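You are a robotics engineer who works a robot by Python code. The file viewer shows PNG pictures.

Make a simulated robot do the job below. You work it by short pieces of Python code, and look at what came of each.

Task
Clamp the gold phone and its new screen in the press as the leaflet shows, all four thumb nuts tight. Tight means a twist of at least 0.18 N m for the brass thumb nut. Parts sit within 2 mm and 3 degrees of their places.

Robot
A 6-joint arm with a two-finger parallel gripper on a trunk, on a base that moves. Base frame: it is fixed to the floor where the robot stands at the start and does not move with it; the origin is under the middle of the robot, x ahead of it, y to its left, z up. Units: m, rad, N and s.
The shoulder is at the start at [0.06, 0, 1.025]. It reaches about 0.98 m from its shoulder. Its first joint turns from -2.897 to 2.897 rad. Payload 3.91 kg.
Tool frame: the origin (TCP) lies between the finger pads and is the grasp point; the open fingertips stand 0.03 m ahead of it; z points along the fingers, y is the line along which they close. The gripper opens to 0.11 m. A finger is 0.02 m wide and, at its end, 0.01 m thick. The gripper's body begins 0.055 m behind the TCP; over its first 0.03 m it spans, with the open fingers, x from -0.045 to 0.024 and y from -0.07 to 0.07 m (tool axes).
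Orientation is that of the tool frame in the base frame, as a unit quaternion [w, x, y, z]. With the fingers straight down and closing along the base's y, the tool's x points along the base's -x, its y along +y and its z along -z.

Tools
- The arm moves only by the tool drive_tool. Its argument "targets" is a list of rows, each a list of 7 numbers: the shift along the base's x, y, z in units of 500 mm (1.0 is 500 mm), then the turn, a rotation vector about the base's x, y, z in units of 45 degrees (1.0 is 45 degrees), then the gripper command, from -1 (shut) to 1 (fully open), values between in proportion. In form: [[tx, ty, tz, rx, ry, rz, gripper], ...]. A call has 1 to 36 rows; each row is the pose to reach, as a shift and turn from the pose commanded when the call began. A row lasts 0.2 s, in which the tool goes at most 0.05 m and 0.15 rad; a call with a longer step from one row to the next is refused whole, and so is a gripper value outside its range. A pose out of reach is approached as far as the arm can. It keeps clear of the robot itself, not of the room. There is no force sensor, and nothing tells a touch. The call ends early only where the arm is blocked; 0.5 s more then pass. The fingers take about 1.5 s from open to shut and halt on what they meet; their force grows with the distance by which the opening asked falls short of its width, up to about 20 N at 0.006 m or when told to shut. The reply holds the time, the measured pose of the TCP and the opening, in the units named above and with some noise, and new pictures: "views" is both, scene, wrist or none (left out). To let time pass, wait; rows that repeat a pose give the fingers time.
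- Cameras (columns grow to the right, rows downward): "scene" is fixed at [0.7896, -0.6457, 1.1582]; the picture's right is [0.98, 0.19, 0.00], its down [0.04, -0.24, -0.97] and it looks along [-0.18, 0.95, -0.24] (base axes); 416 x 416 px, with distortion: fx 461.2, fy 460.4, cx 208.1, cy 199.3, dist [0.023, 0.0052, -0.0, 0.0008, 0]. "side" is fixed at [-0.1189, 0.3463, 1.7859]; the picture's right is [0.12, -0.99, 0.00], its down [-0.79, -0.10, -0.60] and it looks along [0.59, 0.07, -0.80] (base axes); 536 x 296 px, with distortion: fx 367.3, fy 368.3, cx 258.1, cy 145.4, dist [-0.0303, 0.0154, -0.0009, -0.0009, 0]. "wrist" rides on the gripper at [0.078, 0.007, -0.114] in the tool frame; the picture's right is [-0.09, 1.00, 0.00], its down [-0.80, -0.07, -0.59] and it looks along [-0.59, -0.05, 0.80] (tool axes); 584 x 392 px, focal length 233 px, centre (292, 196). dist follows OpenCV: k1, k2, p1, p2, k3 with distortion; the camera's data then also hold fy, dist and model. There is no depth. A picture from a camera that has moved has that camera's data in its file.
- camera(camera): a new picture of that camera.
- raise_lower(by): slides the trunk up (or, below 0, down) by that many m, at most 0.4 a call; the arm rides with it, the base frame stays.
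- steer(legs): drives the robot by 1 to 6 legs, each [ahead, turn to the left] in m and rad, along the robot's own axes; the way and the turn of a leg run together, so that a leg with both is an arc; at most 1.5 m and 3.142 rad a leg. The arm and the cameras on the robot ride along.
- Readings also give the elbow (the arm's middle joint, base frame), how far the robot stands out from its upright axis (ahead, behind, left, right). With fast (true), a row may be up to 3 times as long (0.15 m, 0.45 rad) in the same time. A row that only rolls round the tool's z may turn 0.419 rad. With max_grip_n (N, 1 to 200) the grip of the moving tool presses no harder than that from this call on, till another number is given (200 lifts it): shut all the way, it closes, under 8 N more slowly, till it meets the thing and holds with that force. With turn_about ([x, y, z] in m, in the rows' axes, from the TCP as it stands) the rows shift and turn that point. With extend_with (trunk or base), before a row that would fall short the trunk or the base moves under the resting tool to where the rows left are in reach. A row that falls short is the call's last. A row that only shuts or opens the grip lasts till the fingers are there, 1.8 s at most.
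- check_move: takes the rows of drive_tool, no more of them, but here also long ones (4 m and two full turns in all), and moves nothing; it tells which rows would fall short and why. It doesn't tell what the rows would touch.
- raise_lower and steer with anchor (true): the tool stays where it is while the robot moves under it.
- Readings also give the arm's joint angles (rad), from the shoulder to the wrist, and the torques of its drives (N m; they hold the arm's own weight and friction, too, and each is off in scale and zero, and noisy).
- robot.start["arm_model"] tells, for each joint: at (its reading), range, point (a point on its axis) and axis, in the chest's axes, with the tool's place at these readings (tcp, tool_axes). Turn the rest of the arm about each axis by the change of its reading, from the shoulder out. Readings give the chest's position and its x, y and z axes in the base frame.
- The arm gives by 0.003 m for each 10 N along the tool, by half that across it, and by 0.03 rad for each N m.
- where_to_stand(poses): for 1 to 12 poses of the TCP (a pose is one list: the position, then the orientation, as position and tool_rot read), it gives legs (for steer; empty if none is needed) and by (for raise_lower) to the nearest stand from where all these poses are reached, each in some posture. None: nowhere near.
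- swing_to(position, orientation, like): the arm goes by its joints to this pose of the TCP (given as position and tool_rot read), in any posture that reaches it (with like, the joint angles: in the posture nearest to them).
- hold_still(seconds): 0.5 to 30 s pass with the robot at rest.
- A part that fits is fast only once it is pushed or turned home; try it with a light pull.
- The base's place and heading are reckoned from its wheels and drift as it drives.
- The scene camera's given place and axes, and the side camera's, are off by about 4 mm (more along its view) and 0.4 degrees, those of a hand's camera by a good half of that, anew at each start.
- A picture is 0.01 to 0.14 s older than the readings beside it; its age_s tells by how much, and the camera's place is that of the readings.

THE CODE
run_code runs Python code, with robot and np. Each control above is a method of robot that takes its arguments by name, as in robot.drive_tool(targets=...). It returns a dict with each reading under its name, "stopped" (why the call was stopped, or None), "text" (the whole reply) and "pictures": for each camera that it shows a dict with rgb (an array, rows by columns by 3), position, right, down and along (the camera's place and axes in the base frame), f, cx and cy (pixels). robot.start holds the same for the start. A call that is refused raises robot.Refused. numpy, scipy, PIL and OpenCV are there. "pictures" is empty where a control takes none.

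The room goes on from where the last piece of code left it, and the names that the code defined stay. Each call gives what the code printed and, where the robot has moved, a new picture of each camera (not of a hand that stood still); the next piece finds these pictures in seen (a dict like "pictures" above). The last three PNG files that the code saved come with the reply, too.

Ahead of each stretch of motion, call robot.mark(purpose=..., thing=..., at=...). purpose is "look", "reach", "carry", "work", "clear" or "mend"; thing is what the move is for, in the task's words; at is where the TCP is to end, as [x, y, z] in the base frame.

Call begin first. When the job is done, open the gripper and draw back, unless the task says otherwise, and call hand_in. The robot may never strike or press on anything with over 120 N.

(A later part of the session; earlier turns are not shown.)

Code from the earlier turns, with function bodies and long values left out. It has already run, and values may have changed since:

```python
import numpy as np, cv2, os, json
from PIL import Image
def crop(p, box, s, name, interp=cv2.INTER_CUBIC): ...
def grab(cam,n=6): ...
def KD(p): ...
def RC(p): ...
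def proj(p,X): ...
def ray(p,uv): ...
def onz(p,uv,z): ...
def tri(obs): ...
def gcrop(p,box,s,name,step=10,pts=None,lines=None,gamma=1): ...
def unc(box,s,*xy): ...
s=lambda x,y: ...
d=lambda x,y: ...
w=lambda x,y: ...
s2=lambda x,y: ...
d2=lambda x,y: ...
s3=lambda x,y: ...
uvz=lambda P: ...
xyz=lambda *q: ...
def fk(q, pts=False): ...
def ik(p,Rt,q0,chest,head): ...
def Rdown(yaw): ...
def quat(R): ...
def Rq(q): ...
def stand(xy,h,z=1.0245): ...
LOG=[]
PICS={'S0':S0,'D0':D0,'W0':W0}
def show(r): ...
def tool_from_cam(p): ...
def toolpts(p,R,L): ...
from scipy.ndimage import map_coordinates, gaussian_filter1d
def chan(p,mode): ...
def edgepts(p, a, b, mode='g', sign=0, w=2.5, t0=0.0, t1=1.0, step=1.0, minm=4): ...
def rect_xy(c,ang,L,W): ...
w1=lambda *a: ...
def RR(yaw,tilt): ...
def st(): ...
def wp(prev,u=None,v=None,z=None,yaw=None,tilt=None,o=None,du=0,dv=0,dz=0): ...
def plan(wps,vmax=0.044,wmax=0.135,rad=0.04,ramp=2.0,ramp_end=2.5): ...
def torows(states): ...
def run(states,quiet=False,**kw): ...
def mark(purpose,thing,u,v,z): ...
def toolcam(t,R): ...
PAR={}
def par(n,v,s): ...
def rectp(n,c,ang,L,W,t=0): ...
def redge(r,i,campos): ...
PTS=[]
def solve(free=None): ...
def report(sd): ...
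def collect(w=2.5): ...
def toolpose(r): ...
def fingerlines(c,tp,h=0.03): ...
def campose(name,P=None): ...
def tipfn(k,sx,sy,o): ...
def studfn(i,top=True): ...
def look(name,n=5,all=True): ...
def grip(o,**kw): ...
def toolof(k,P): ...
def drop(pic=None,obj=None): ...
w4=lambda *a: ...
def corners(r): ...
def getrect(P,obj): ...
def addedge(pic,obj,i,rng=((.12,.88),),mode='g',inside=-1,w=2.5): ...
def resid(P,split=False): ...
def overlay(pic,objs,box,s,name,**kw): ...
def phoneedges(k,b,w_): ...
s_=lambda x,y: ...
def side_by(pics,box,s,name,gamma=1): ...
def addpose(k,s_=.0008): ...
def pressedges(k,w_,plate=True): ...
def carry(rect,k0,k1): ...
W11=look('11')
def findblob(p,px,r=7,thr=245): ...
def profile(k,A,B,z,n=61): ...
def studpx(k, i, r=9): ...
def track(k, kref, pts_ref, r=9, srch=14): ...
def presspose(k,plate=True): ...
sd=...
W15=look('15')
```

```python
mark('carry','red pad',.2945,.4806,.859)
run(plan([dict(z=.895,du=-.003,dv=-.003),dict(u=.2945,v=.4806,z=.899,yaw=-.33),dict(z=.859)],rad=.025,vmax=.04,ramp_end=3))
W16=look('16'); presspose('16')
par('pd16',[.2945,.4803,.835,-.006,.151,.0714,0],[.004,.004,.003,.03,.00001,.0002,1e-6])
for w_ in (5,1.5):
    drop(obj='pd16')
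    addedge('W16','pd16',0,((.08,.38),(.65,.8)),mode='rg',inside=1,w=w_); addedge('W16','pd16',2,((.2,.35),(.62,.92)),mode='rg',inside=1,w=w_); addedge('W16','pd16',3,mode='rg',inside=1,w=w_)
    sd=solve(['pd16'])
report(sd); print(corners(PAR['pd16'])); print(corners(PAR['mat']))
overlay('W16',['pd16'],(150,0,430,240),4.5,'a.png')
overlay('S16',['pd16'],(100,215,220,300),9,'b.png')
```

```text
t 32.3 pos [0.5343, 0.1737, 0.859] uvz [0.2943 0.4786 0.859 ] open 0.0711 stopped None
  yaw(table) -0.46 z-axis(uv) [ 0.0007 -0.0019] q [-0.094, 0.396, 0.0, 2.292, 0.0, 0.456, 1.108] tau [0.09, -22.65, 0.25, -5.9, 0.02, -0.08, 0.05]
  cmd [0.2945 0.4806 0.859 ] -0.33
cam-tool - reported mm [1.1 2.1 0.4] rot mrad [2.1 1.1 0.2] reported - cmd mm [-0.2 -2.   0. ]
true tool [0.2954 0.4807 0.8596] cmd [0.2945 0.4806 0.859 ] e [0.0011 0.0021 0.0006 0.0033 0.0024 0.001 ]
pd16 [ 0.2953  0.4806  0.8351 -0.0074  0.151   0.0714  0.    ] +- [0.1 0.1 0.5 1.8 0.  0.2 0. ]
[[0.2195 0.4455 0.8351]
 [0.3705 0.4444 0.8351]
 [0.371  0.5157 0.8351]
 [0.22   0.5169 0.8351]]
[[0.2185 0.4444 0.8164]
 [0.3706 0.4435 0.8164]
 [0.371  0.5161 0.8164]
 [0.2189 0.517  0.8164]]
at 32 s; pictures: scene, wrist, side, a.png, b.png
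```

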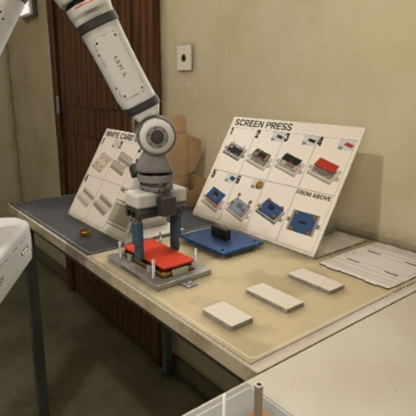

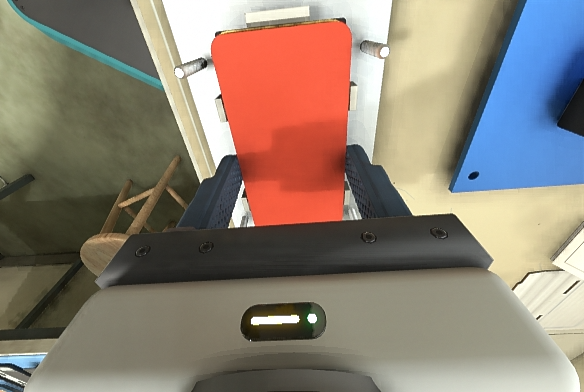

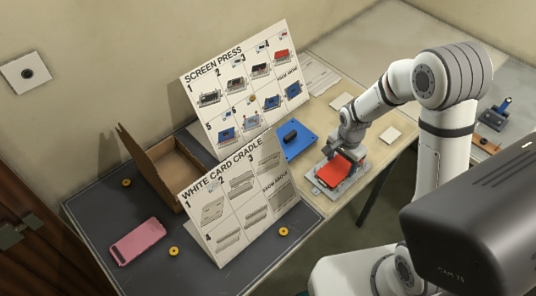

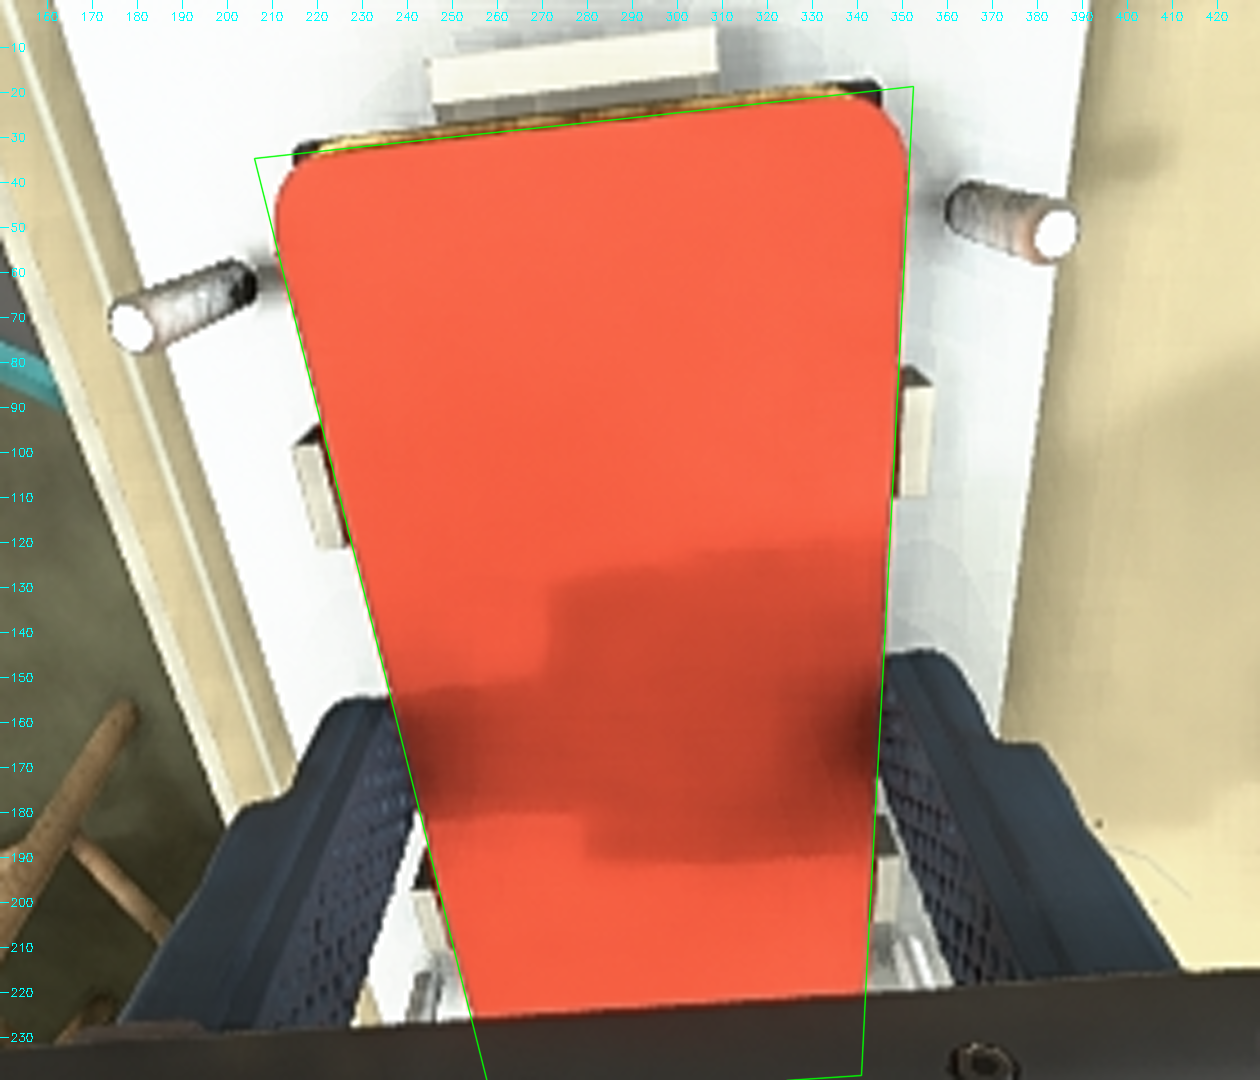

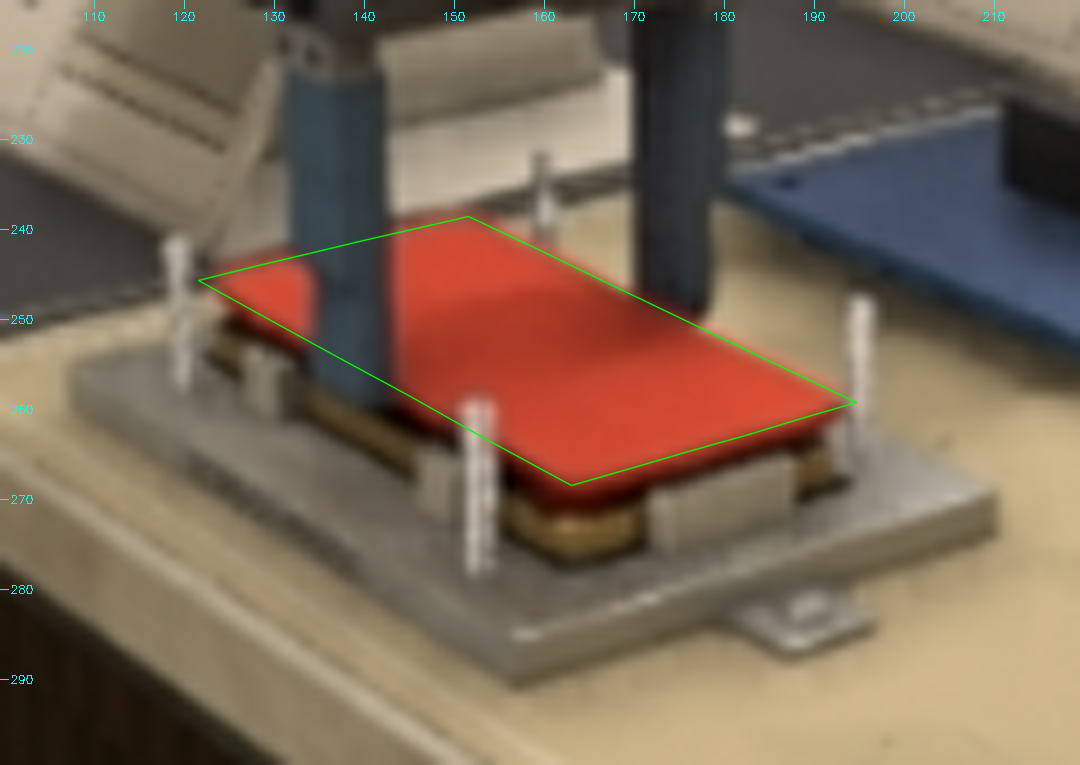

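```python
mark('carry','red pad',.2935,.4804,.8526)
a=wp(st(),u=.2935,v=.4804)
run([wp(a,z=.8578),wp(a,z=.8558),wp(a,z=.8538),wp(a,z=.8526)])
W17=look('17'); presspose('17')
PAR['tmp']=carry(PAR['pd16'],'16','17'); print(PAR['tmp']); print(corners(PAR['tmp']))
overlay('W17',['tmp'],(150,0,430,240),4.5,'a.png')
gcrop(PICS['S17'],(100,215,220,300),9,'b.png')
```

```text
t 33.3 pos [0.534, 0.1753, 0.8548] uvz [0.293  0.4796 0.8548] open 0.0711 stopped None
  yaw(table) -0.35 z-axis(uv) [-0.0019 -0.0007] q [-0.096, 0.405, 0.0, 2.295, 0.002, 0.443, 1.107] tau [0.7, -19.06, 0.19, -5.28, 0.09, -0.11, 0.06]
  cmd [0.2935 0.4804 0.8526] -0.33
cam-tool - reported mm [0.2 0.6 0.3] rot mrad [-0.9  0.1 -0.4] reported - cmd mm [-0.5 -0.8  2.2]
true tool [0.294  0.4801 0.8545] cmd [0.2935 0.4804 0.8526] e [ 0.001   0.0005 -0.0003  0.0019  0.0003  0.0002]
[ 0.2938  0.4801  0.83   -0.0063  0.151   0.0714  0.     -0.0002  0.0005]
[[0.2181 0.4448 0.83  ]
 [0.3691 0.4439 0.83  ]
 [0.3696 0.5153 0.8299]
 [0.2186 0.5162 0.83  ]]
at 33 s; pictures: scene, wrist, side, a.png, b.png
```

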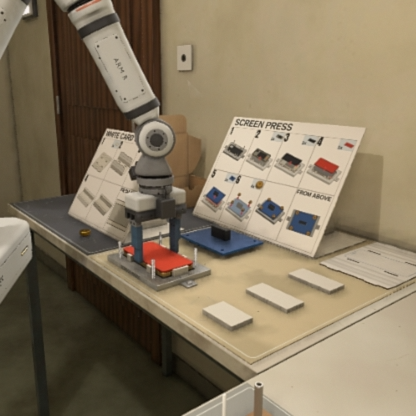

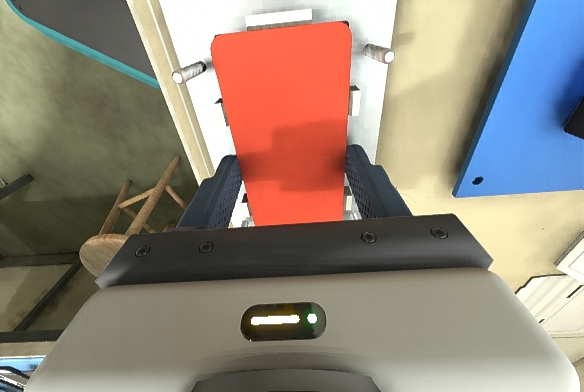

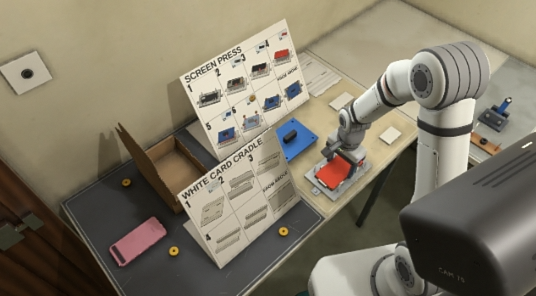

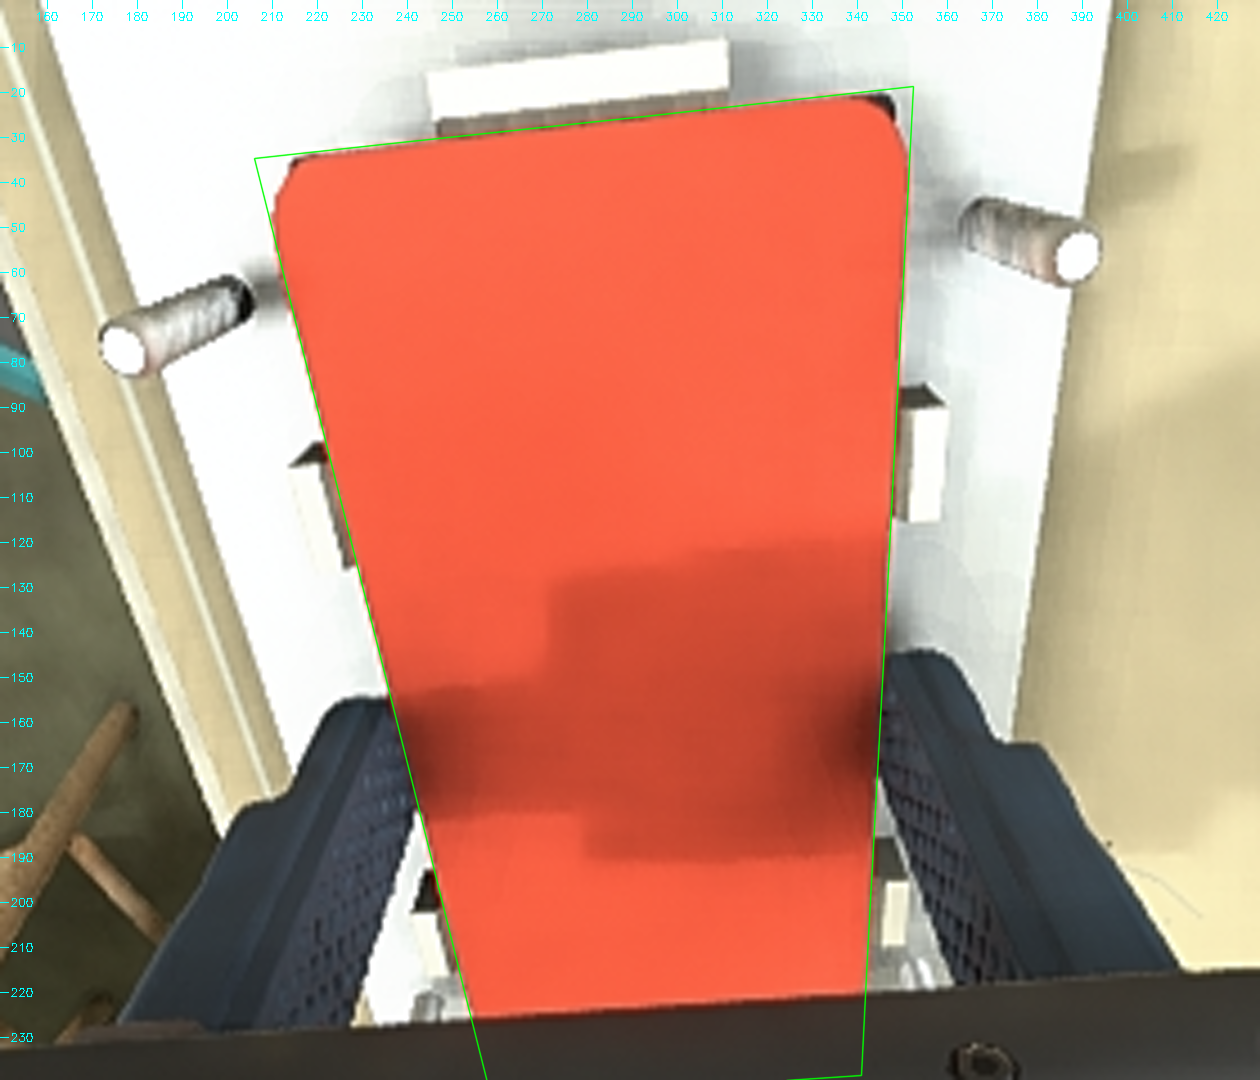

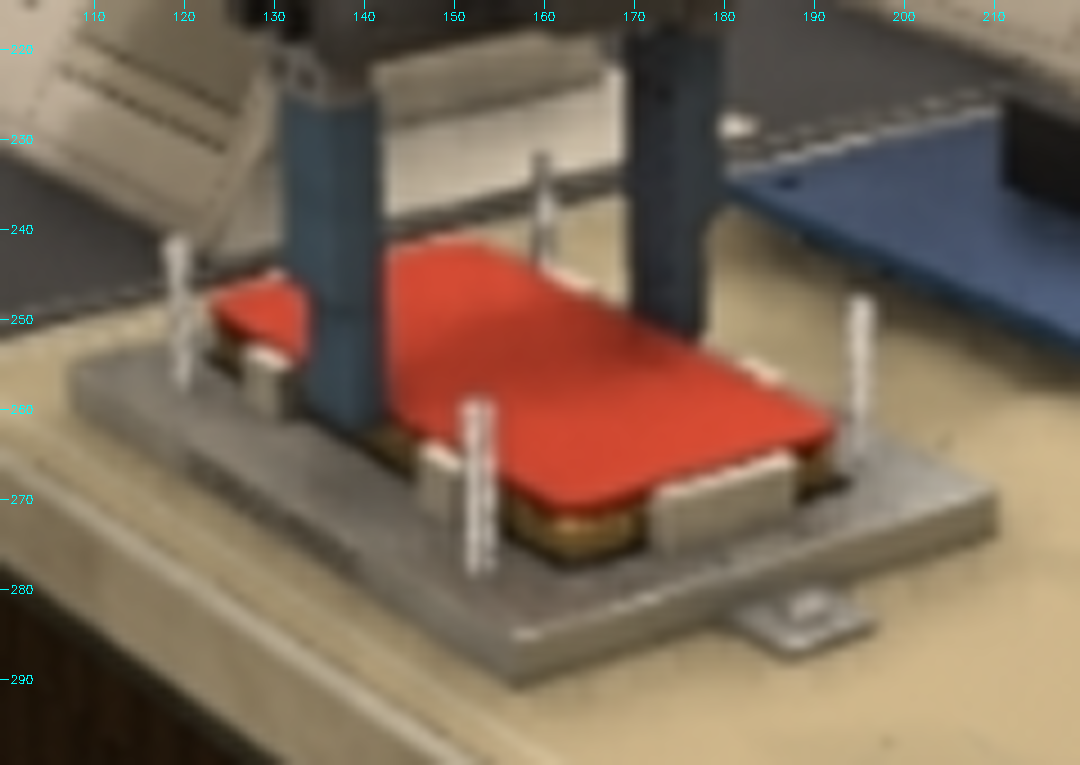

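```python
mark('clear','red pad',.2935,.4804,.90)
run([wp(st(),o=.082,z=.8535)],quiet=True); print(LOG[-1]['opening'],LOG[-1]['clock'])
if LOG[-1]['opening']<.077: run([st()],quiet=True)
mark('reach','blue plate',.2672,.669,.888)
run(plan([dict(z=.90),dict(u=.2672,v=.65,z=.90,yaw=-.5),dict(v=.669,z=.888,o=.08)],rad=.025))
W18=look('18'); addpose('18',.001)
overlay('W18',['plate'],(130,0,480,250),3.8,'a.png')
gcrop(PICS['S18'],(100,200,280,300),7,'b.png')
```

```text
0.0825 34.1
t 36.4 pos [0.6383, 0.3376, 0.8871] uvz [0.2673 0.6708 0.8871] open 0.0799 stopped None
  yaw(table) -0.56 z-axis(uv) [0. 0.] q [-0.297, 0.625, 0.0, 1.73, 0.0, 0.787, 1.312] tau [0.25, -31.14, 0.13, -8.68, 0.06, -0.1, 0.04]
  cmd [0.2672 0.669  0.888 ] -0.5
cam-tool - reported mm [-0.  -0.2  0.8] rot mrad [-0.5 -1.   1.2] reported - cmd mm [ 0.1  1.8 -0.9]
at 36 s; pictures: scene, wrist, side, a.png, b.png
```

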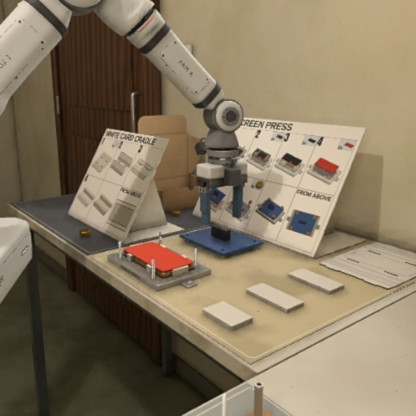

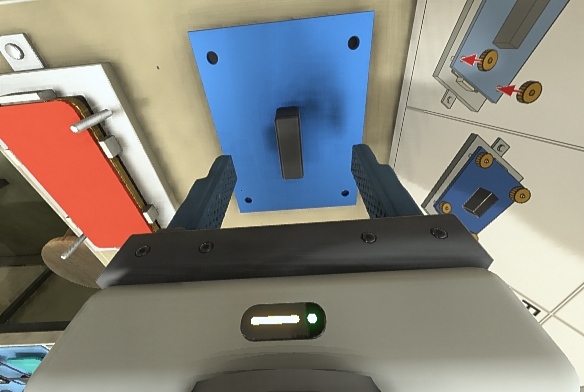

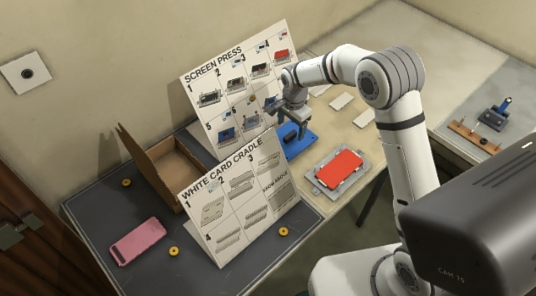

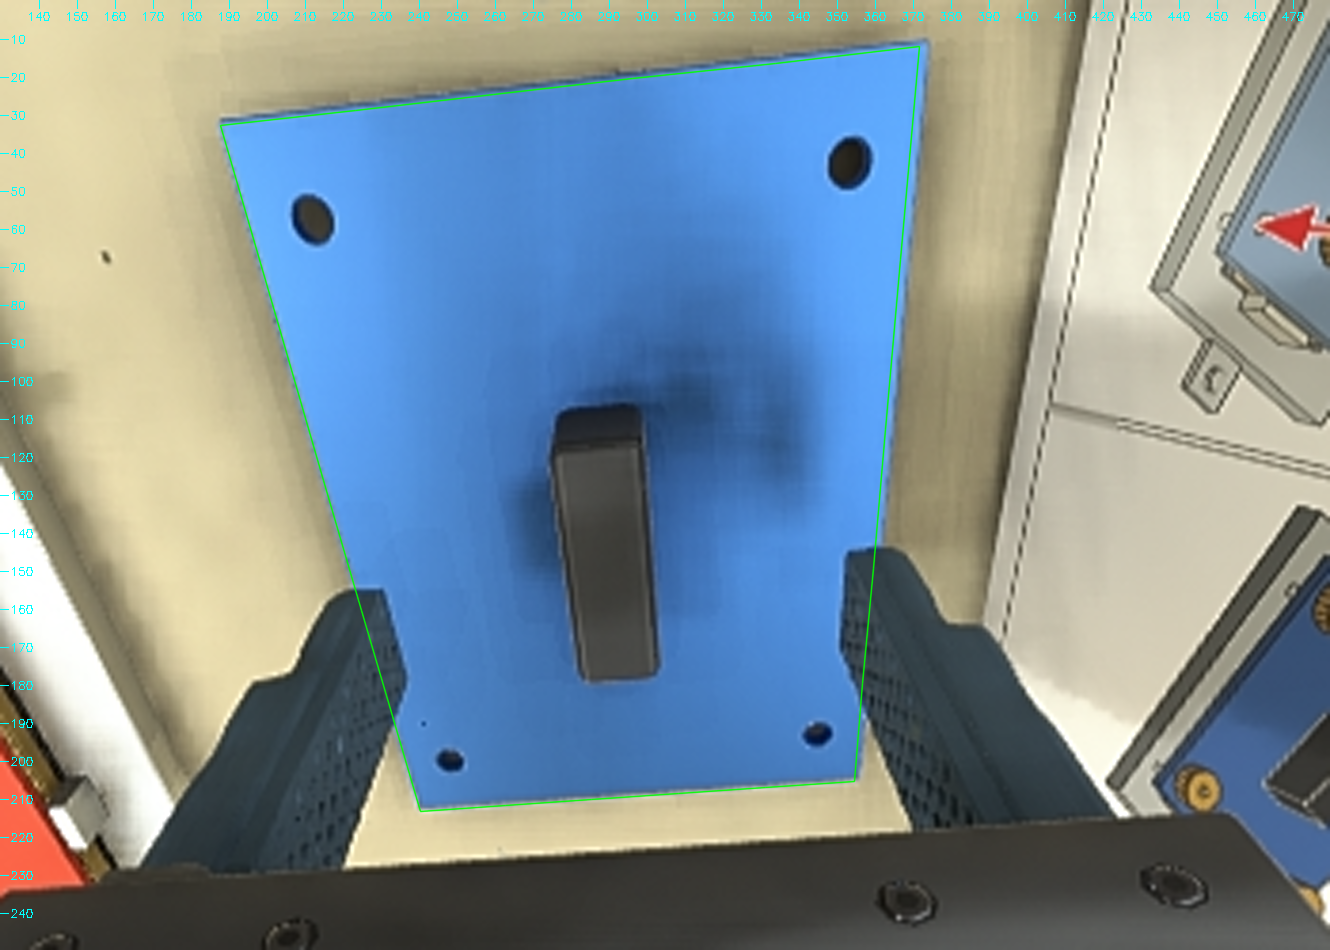

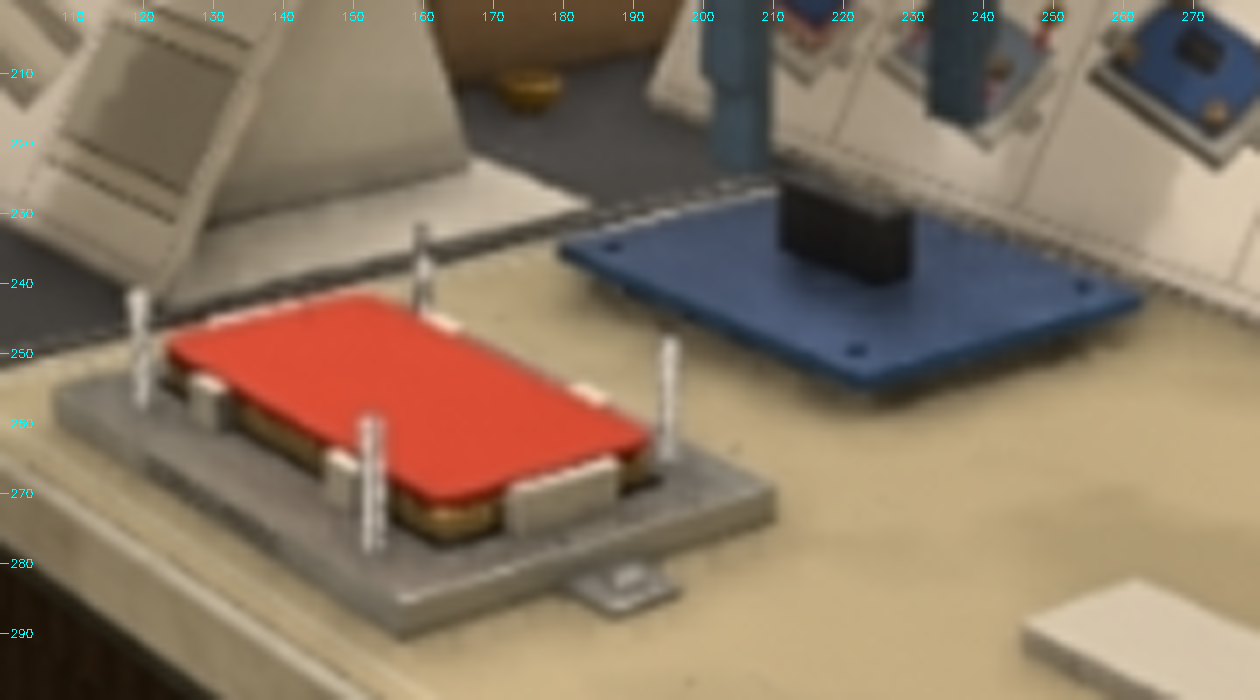

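```python
def ellipse_fit(p,c0,r0,mode='b',sign=1,w=2.5,n=32,arc=None):
    I=chan(p,mode); c=np.array(c0,float); rr=np.ones(n)*r0 if np.isscalar(r0) else None
    ang=np.linspace(0,2*np.pi,n,endpoint=False) if arc is None else np.radians(np.linspace(arc[0],arc[1],n)); pts=[]
    for a in ang:
        dv=np.array([np.cos(a),np.sin(a)]); ss=np.arange(max(r0-w-1,0),r0+w+1,.1); P=c+ss[:,None]*dv
        g=gaussian_filter1d(map_coordinates(I,[P[:,1],P[:,0]],order=1),5,order=1,mode='nearest')*sign
        pts.append(P[np.argmax(g)])
    pts=np.array(pts); (x,y),(A,B),t=cv2.fitEllipse(pts.astype(np.float32)); return np.array([x,y]),(A,B),pts
w18=lambda *a:unc((130,0),3.8,*a)
H=[]
for (x,y),r0 in zip([(313,220),(450,761),(817,734),(849,162)],[6,3.3,3.3,6.2]):
    cc,ax,pts=ellipse_fit(W18,w18(x,y)[0],r0,w=1.5); H.append((cc,pts))
par('holes',[.2675,.669,.8163,-.008,.1238,.0956,0],[.005,.005,.003,.03,.001,.001,1e-6])
for i in range(4): PTS.append(('W18',(lambda i:lambda P:corners(P['holes'])[i])(i),H[i][0],.25))
for i,px in ((0,s(700,162)[1]),(1,s(978,279)[1]),(2,s(1238,207)[1])): PTS.append(('S0',(lambda i:lambda P:corners(P['holes'])[i])(i),px,.4))
PTS.append(('W11',lambda P:corners(P['holes'])[1],ellipse_fit(W11,(477.5,181),4.5,w=2)[0],.3))
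for w_ in (3,1.5):
    drop('W18')
    for i in range(4): addedge('W18','plate',i,[((.03,.45),),((.05,.95),),((.55,.97),),((.05,.95),)][i],mode='r',inside=-1,w=w_)
    sd=solve(['e18','holes','plate'])
report(sd); print('true tool',toolof('18',PAR)[0],st()[:3]); print('stud',PAR['stud'])
c=campose('W18')
for i in range(4):
    Q=onz(c,H[i][1],PAR['holes'][2]); print('hole d',2*np.linalg.norm(Q[:,:2]-Q[:,:2].mean(0),axis=1).mean())
for z in (.838,.840): print('handle',onz(c,w18(551,452,642,443,659,676,580,684),z))
print('handle foot',onz(c,w18(558,410,638,404),.8163))
print('stud top d',2*np.linalg.norm((lambda Q:Q-Q.mean(0))(onz(campose('W11'),ellipse_fit(W11,w4(113,355)[0],4.8,mode='b',sign=-1,w=1)[2],.851)),axis=1).mean())
gcrop(W18,(420,0,584,240),5,'a.png')
overlay('W18',['plate','holes'],(130,0,480,250),3.8,'b.png')
```

```text
e18 [ 0.0007 -0.0002 -0.0009 -0.0002 -0.0042 -0.0003] +- [0.3 0.3 0.3 2.2 3.1 1.5]
holes [ 0.2669  0.6692  0.8173 -0.0089  0.1229  0.0952 -0.    ] +- [0.2 0.2 0.3 1.9 0.3 0.3 0. ]
plate [ 0.2677  0.6691  0.8153 -0.0083  0.1563  0.1208  0.0026] +- [0.1 0.2 0.3 0.9 0.3 0.4 0.4]
true tool [0.268  0.6706 0.8862] [0.2672 0.669  0.888 ]
stud [0.0619 0.0478 0.0346]
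hole d 0.007625856391597564
hole d 0.006881425106953212
hole d 0.007113485755818368
hole d 0.007572597071351197
handle [[0.2438 0.6609 0.838 ]
 [0.2438 0.6776 0.838 ]
 [0.2942 0.6772 0.838 ]
 [0.2945 0.6599 0.838 ]]
handle [[0.2432 0.6611 0.84  ]
 [0.2432 0.6776 0.84  ]
 [0.2929 0.6772 0.84  ]
 [0.2932 0.6602 0.84  ]]
handle foot [[0.2426 0.6612 0.8163]
 [0.243  0.6774 0.8163]]
stud top d 0.004145019491004709
at 36 s; pictures: a.png, b.png
```

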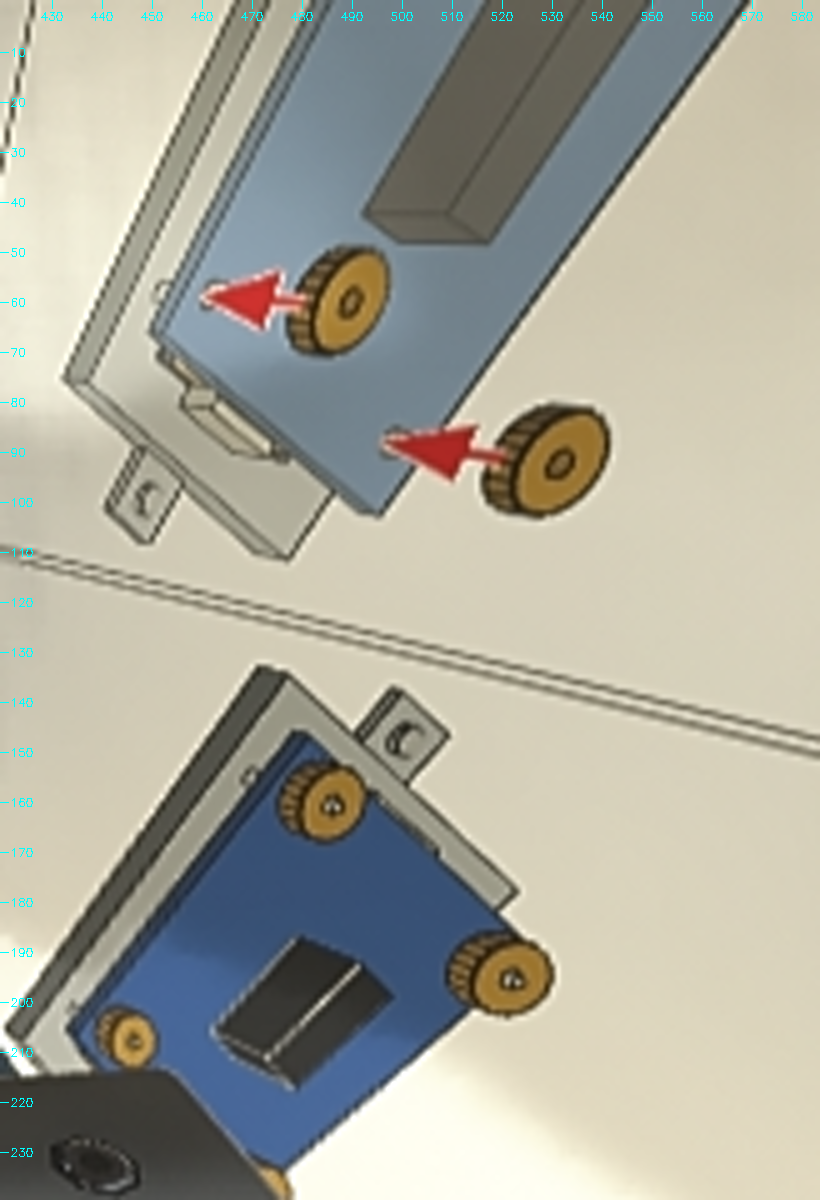

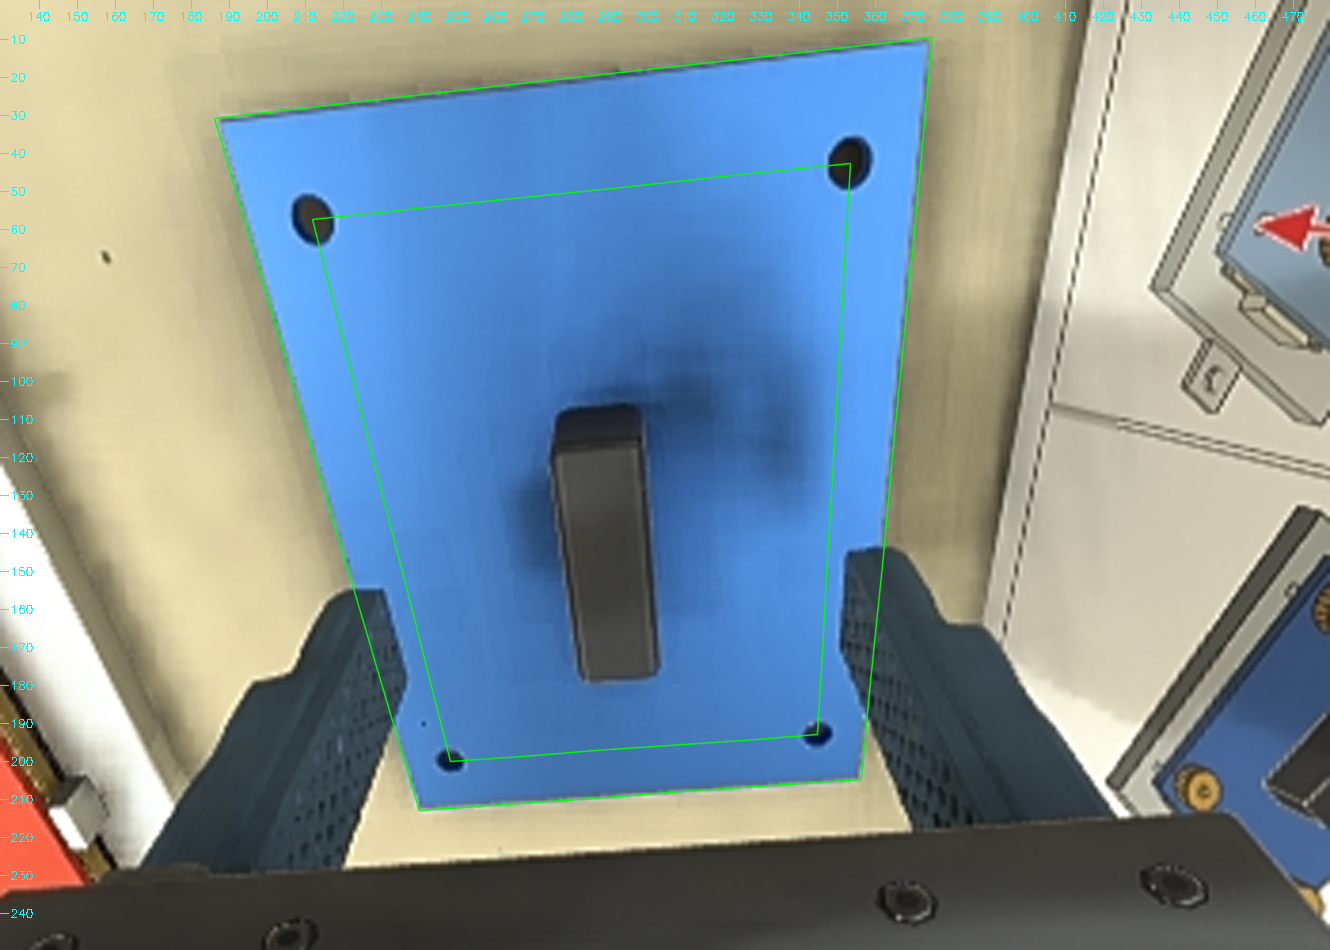

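```python
mark('reach','blue plate',.2670,.6686,.8495)
run(plan([dict(u=.2670,v=.6686,z=.866,o=.04),dict(z=.8495,o=.03)],vmax=.013,rad=.005),quiet=True)
grip(0.0,max_grip_n=200)
W19=look('19'); addpose('19',.001)
gcrop(W19,(130,0,480,250),3.8,'a.png')
```

```text
t 38.8 pos [0.6361, 0.336, 0.8495] uvz [0.2666 0.6681 0.8495] open 0.018 stopped None
  yaw(table) -0.56 z-axis(uv) [ 0.0007 -0.0019] q [-0.295, 0.684, 0.0, 1.747, 0.0, 0.712, 1.309] tau [0.35, -31.11, 0.21, -8.12, 0.1, 0.18, 0.03]
  cmd [0.267  0.6686 0.8495] -0.5
cam-tool - reported mm [ 0.9  1.  -0.1] rot mrad [2.4 0.2 1.9] reported - cmd mm [-0.4 -0.5  0. ]
at 39 s; pictures: scene, wrist, side, a.png
```

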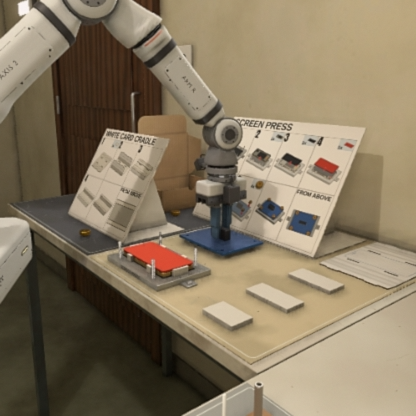

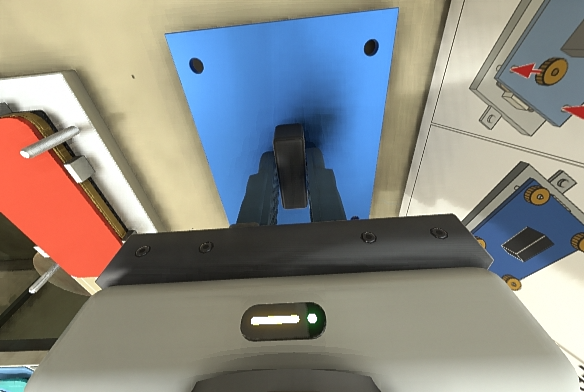

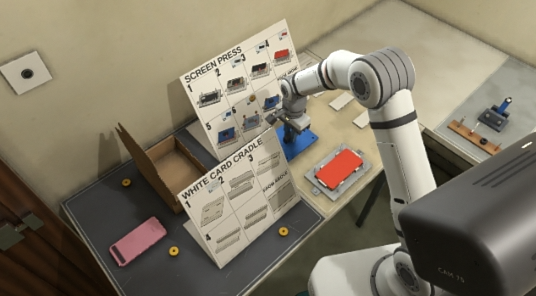

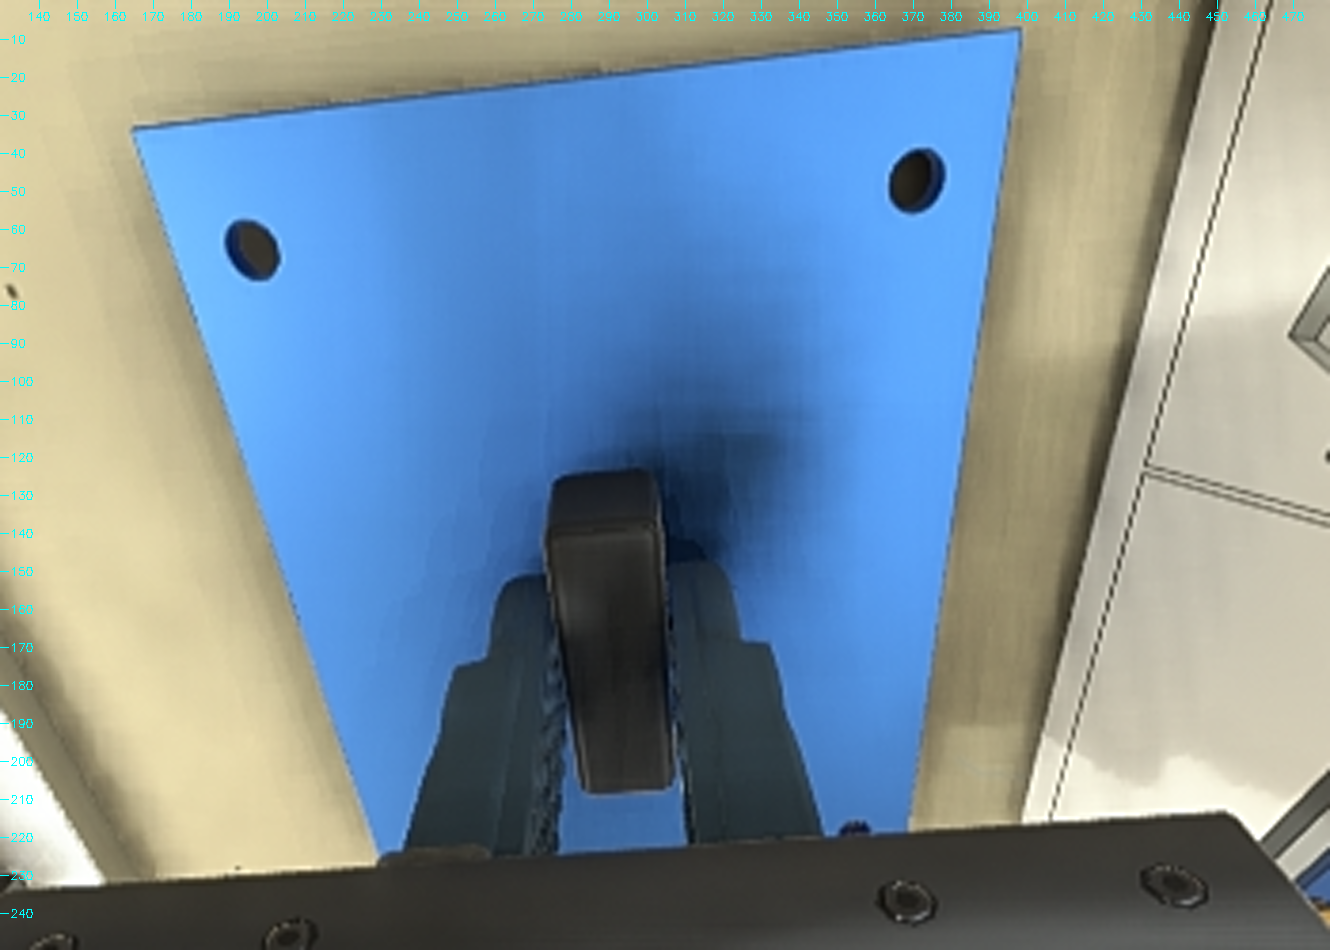

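```python
mark('carry','blue plate',.2940,.4803,.891)
run(plan([dict(z=.906,dv=-.003),dict(u=.2940,v=.4803,z=.906,yaw=-.33),dict(z=.891)],rad=.02,vmax=.035,ramp_end=3))
W20=look('20'); addpose('20',.001)
gcrop(W20,(100,0,480,250),3.6,'a.png')
side_by([PICS['S20']],(100,200,220,300),9,'b.png')
def holes_zoom(W,name,g=.7):
    ims=[]
    for box in((180,50,212,82),(355,31,387,63)):
        gcrop(W,box,18,'t.png',step=5,gamma=g); ims.append(np.array(Image.open('t.png')))
    os.remove('t.png'); Image.fromarray(np.hstack(ims)).save(name)
holes_zoom(W20,'c.png')
```

```text
t 41.3 pos [0.5354, 0.1759, 0.8908] uvz [0.2937 0.481  0.8908] open 0.0177 stopped None
  yaw(table) -0.56 z-axis(uv) [-0.0005 -0.0044] q [-0.096, 0.319, 0.0, 2.278, -0.003, 0.548, 1.112] tau [0.09, -22.07, 0.22, -8.29, 0.06, 0.03, 0.04]
  cmd [0.294  0.4803 0.891 ] -0.33
cam-tool - reported mm [ 1.3 -1.3 -0.1] rot mrad [ 1.5 -0.3  0.8] reported - cmd mm [-0.3  0.7 -0.2]
at 41 s; pictures: scene, wrist, side, a.png, b.png, c.png
```

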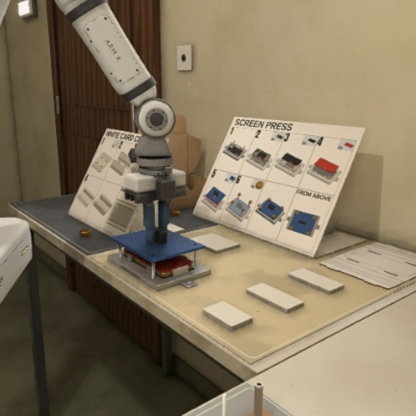

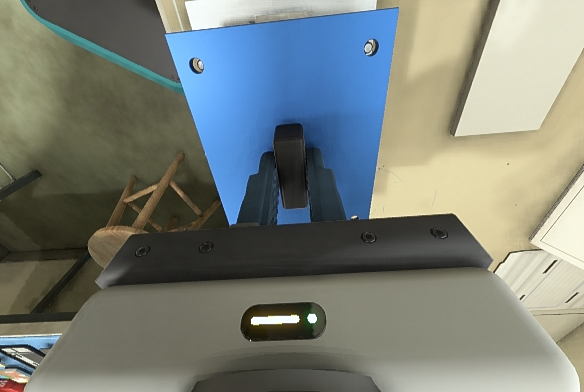

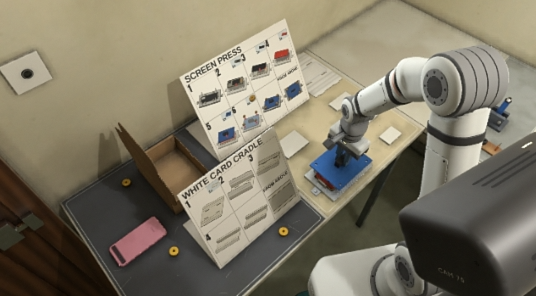

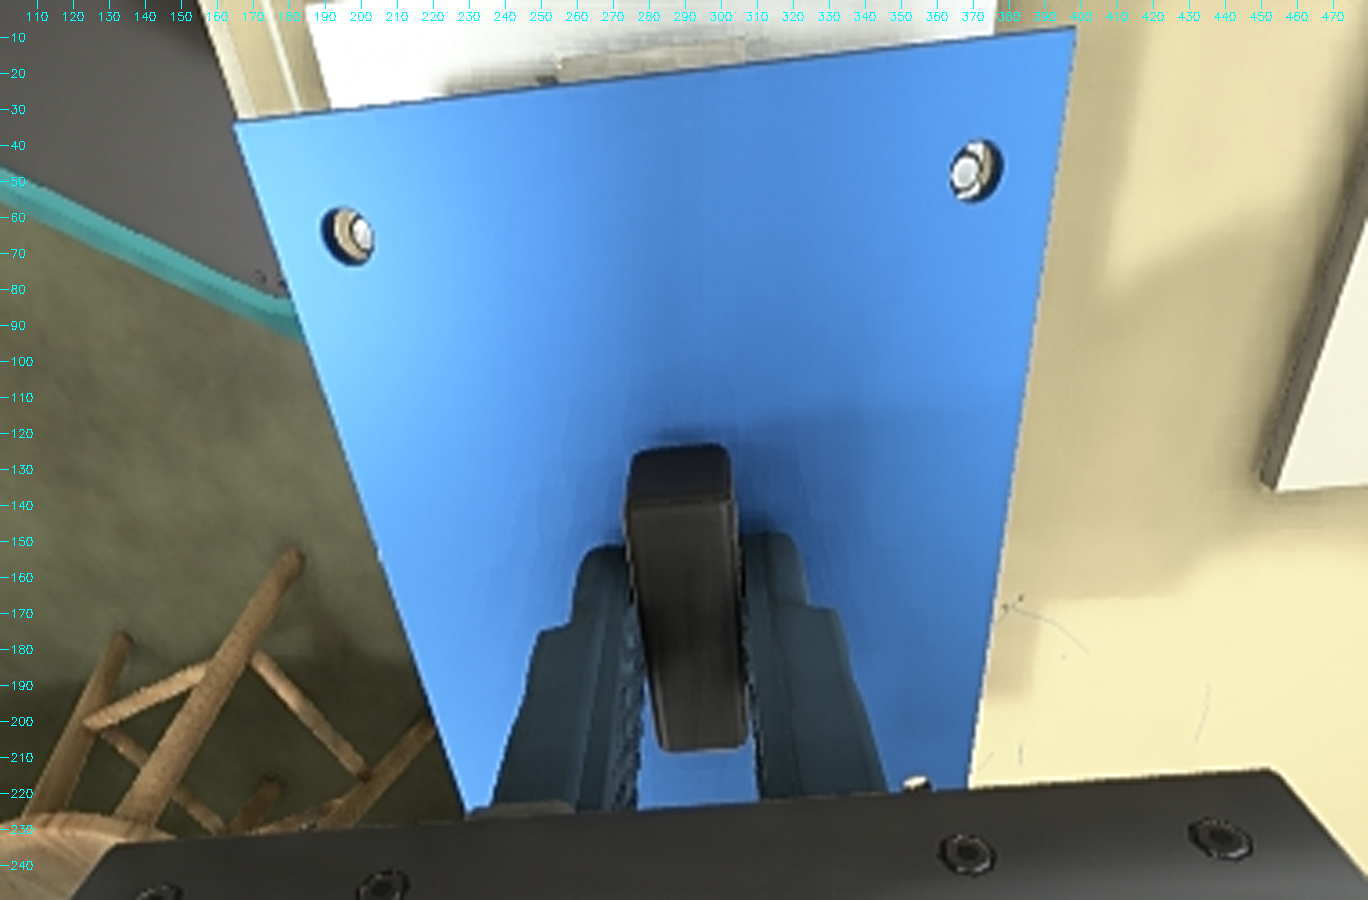

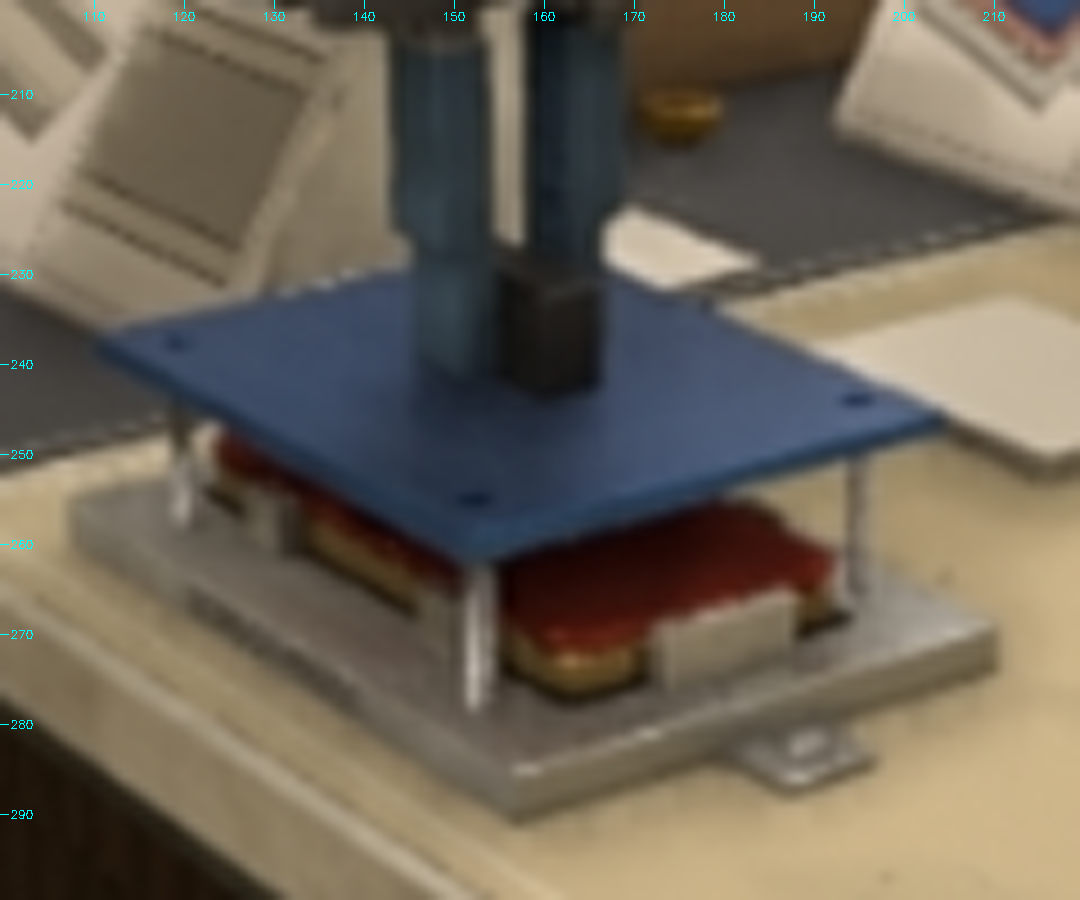

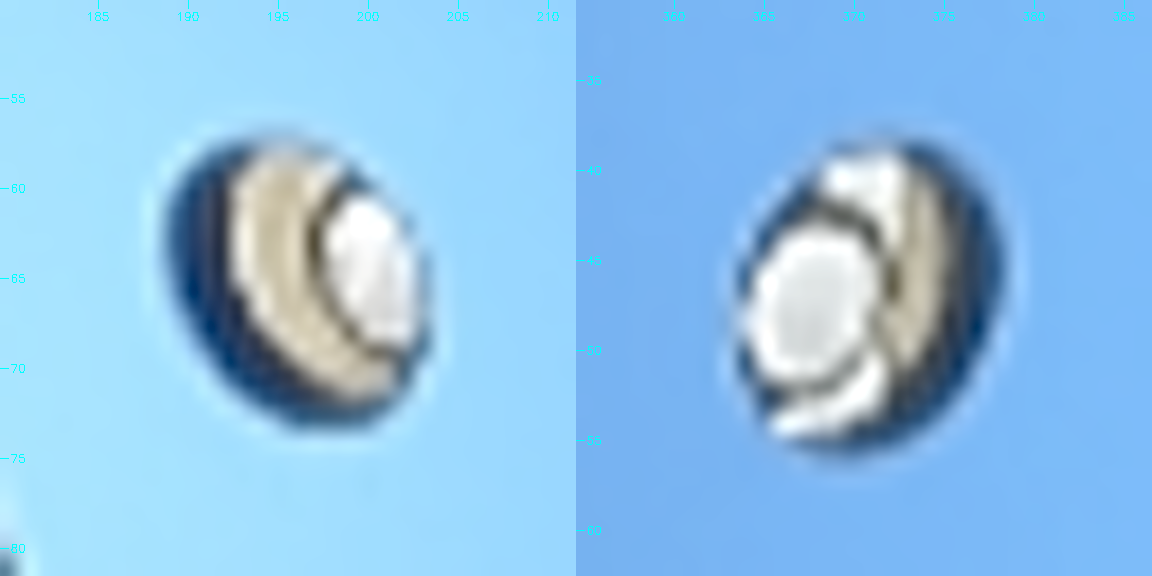

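```python
PTS.append(('W20',studfn(0),np.array([201.2,64.4]),.4)); PTS.append(('W20',studfn(3),np.array([367.7,47.3]),.3))
par('h20',[.294,.4803,.858,-.006,.1236,.0954,0],[.004,.004,.002,.03,.0002,.0002,1e-6]); par('pl20',[.294,.4803,.858,-.006,.1555,.120,0],[.004,.004,.001,.03,.001,.001,1e-6])
hA=ellipse_fit(W20,(196,65.2),7.5,w=1.5,mode='rb',sign=-1)[0]; hD=ellipse_fit(W20,(370.8,47),7.7,w=1.5,mode='rb',sign=-1)[0]; print(hA,hD)
hA=ellipse_fit(W19,(196,65.2),7.5,w=1.5)[0]; hD=ellipse_fit(W19,(370.8,47),7.7,w=1.5)[0]; print(hA,hD)
for i,px in((0,hA),(3,hD)): PTS.append(('W20',(lambda i:lambda P:corners(P['h20'])[i])(i),px,.25))
for i,px in((0,(177,344)),(1,(474,498)),(2,(858,400))): PTS.append(('S20',(lambda i:lambda P:corners(P['h20'])[i])(i),unc((100,200),9,*px)[0],.4))
solve(['e20','h20'])
for w_ in (3,1.5):
    drop('W20')
    addedge('W20','pl20',0,((.3,.75),),mode='b',inside=1,w=w_); addedge('W20','pl20',2,((.2,.95),),mode='r',inside=-1,w=w_); addedge('W20','pl20',3,mode='r',inside=-1,w=w_)
    addedge('W20','base',0,((.01,.07),),mode='b',inside=1,w=w_)
    sd=solve(['e20','h20','pl20'])
report(sd); print('true tool',toolof('20',PAR)[0],st()[:3])
print((corners(PAR['h20'])-np.array([studfn(i)(PAR) for i in range(4)]))*1000)
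```

```text
[196.383   65.1381] [370.652   47.1678]
[196.0059  65.3368] [370.8188  47.1263]
e20 [ 0.0011 -0.0007 -0.0003  0.0007 -0.0007  0.0015] +- [0.2 0.2 0.3 2.4 2.4 1.8]
h20 [ 0.2941  0.4801  0.8586 -0.0065  0.1236  0.0954  0.    ] +- [0.2 0.2 0.4 2.3 0.2 0.2 0. ]
pl20 [ 0.2942  0.4799  0.8577 -0.0083  0.1555  0.1196  0.    ] +- [0.5 0.2 0.8 2.5 1.  0.7 0. ]
true tool [0.2948 0.4802 0.8905] [0.294  0.4803 0.891 ]
[[-0.6495  0.0323  7.576 ]
 [-0.7692 -0.0428  7.576 ]
 [-0.7123 -0.3162  7.576 ]
 [-0.5927 -0.2411  7.576 ]]
at 41 s; pictures: none, as the robot has not moved
```

```python
mark('carry','blue plate',.2947,.4804,.8662)
a=wp(st(),u=.2947,v=.4804)
r=run([wp(a,z=.890),wp(a,z=.8875),wp(a,z=.8845),wp(a,z=.882)])
if r['position'][2]<.8845:
    run(plan([dict(z=.8662)],vmax=.006,ramp=1,ramp_end=2))
W21=look('21'); addpose('21',.001)
gcrop(W21,(100,0,480,250),3.6,'a.png')
gcrop(PICS['S21'],(100,200,220,300),9,'b.png')
```

```text
t 42.5 pos [0.5359, 0.1744, 0.8818] uvz [0.2951 0.4801 0.8818] open 0.0177 stopped None
  yaw(table) -0.56 z-axis(uv) [-0.0005 -0.0044] q [-0.094, 0.339, 0.0, 2.283, -0.003, 0.524, 1.11] tau [0.05, -22.26, 0.15, -8.08, 0.08, -0.09, 0.06]
  cmd [0.2947 0.4804 0.882 ] -0.33
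t 43.7 pos [0.535, 0.1737, 0.8674] uvz [0.2948 0.479  0.8674] open 0.0177 stopped None
  yaw(table) -0.56 z-axis(uv) [-0.0005 -0.0044] q [-0.094, 0.374, 0.0, 2.29, -0.003, 0.482, 1.11] tau [0.53, -21.98, 0.28, -7.05, 0.07, -0.02, 0.02]
  cmd [0.2947 0.4804 0.8662] -0.33
cam-tool - reported mm [-0.2  0.8  0.7] rot mrad [ 2.9 -0.7  2.7] reported - cmd mm [ 0.1 -1.4  1.2]
at 44 s; pictures: scene, wrist, side, a.png, b.png
```

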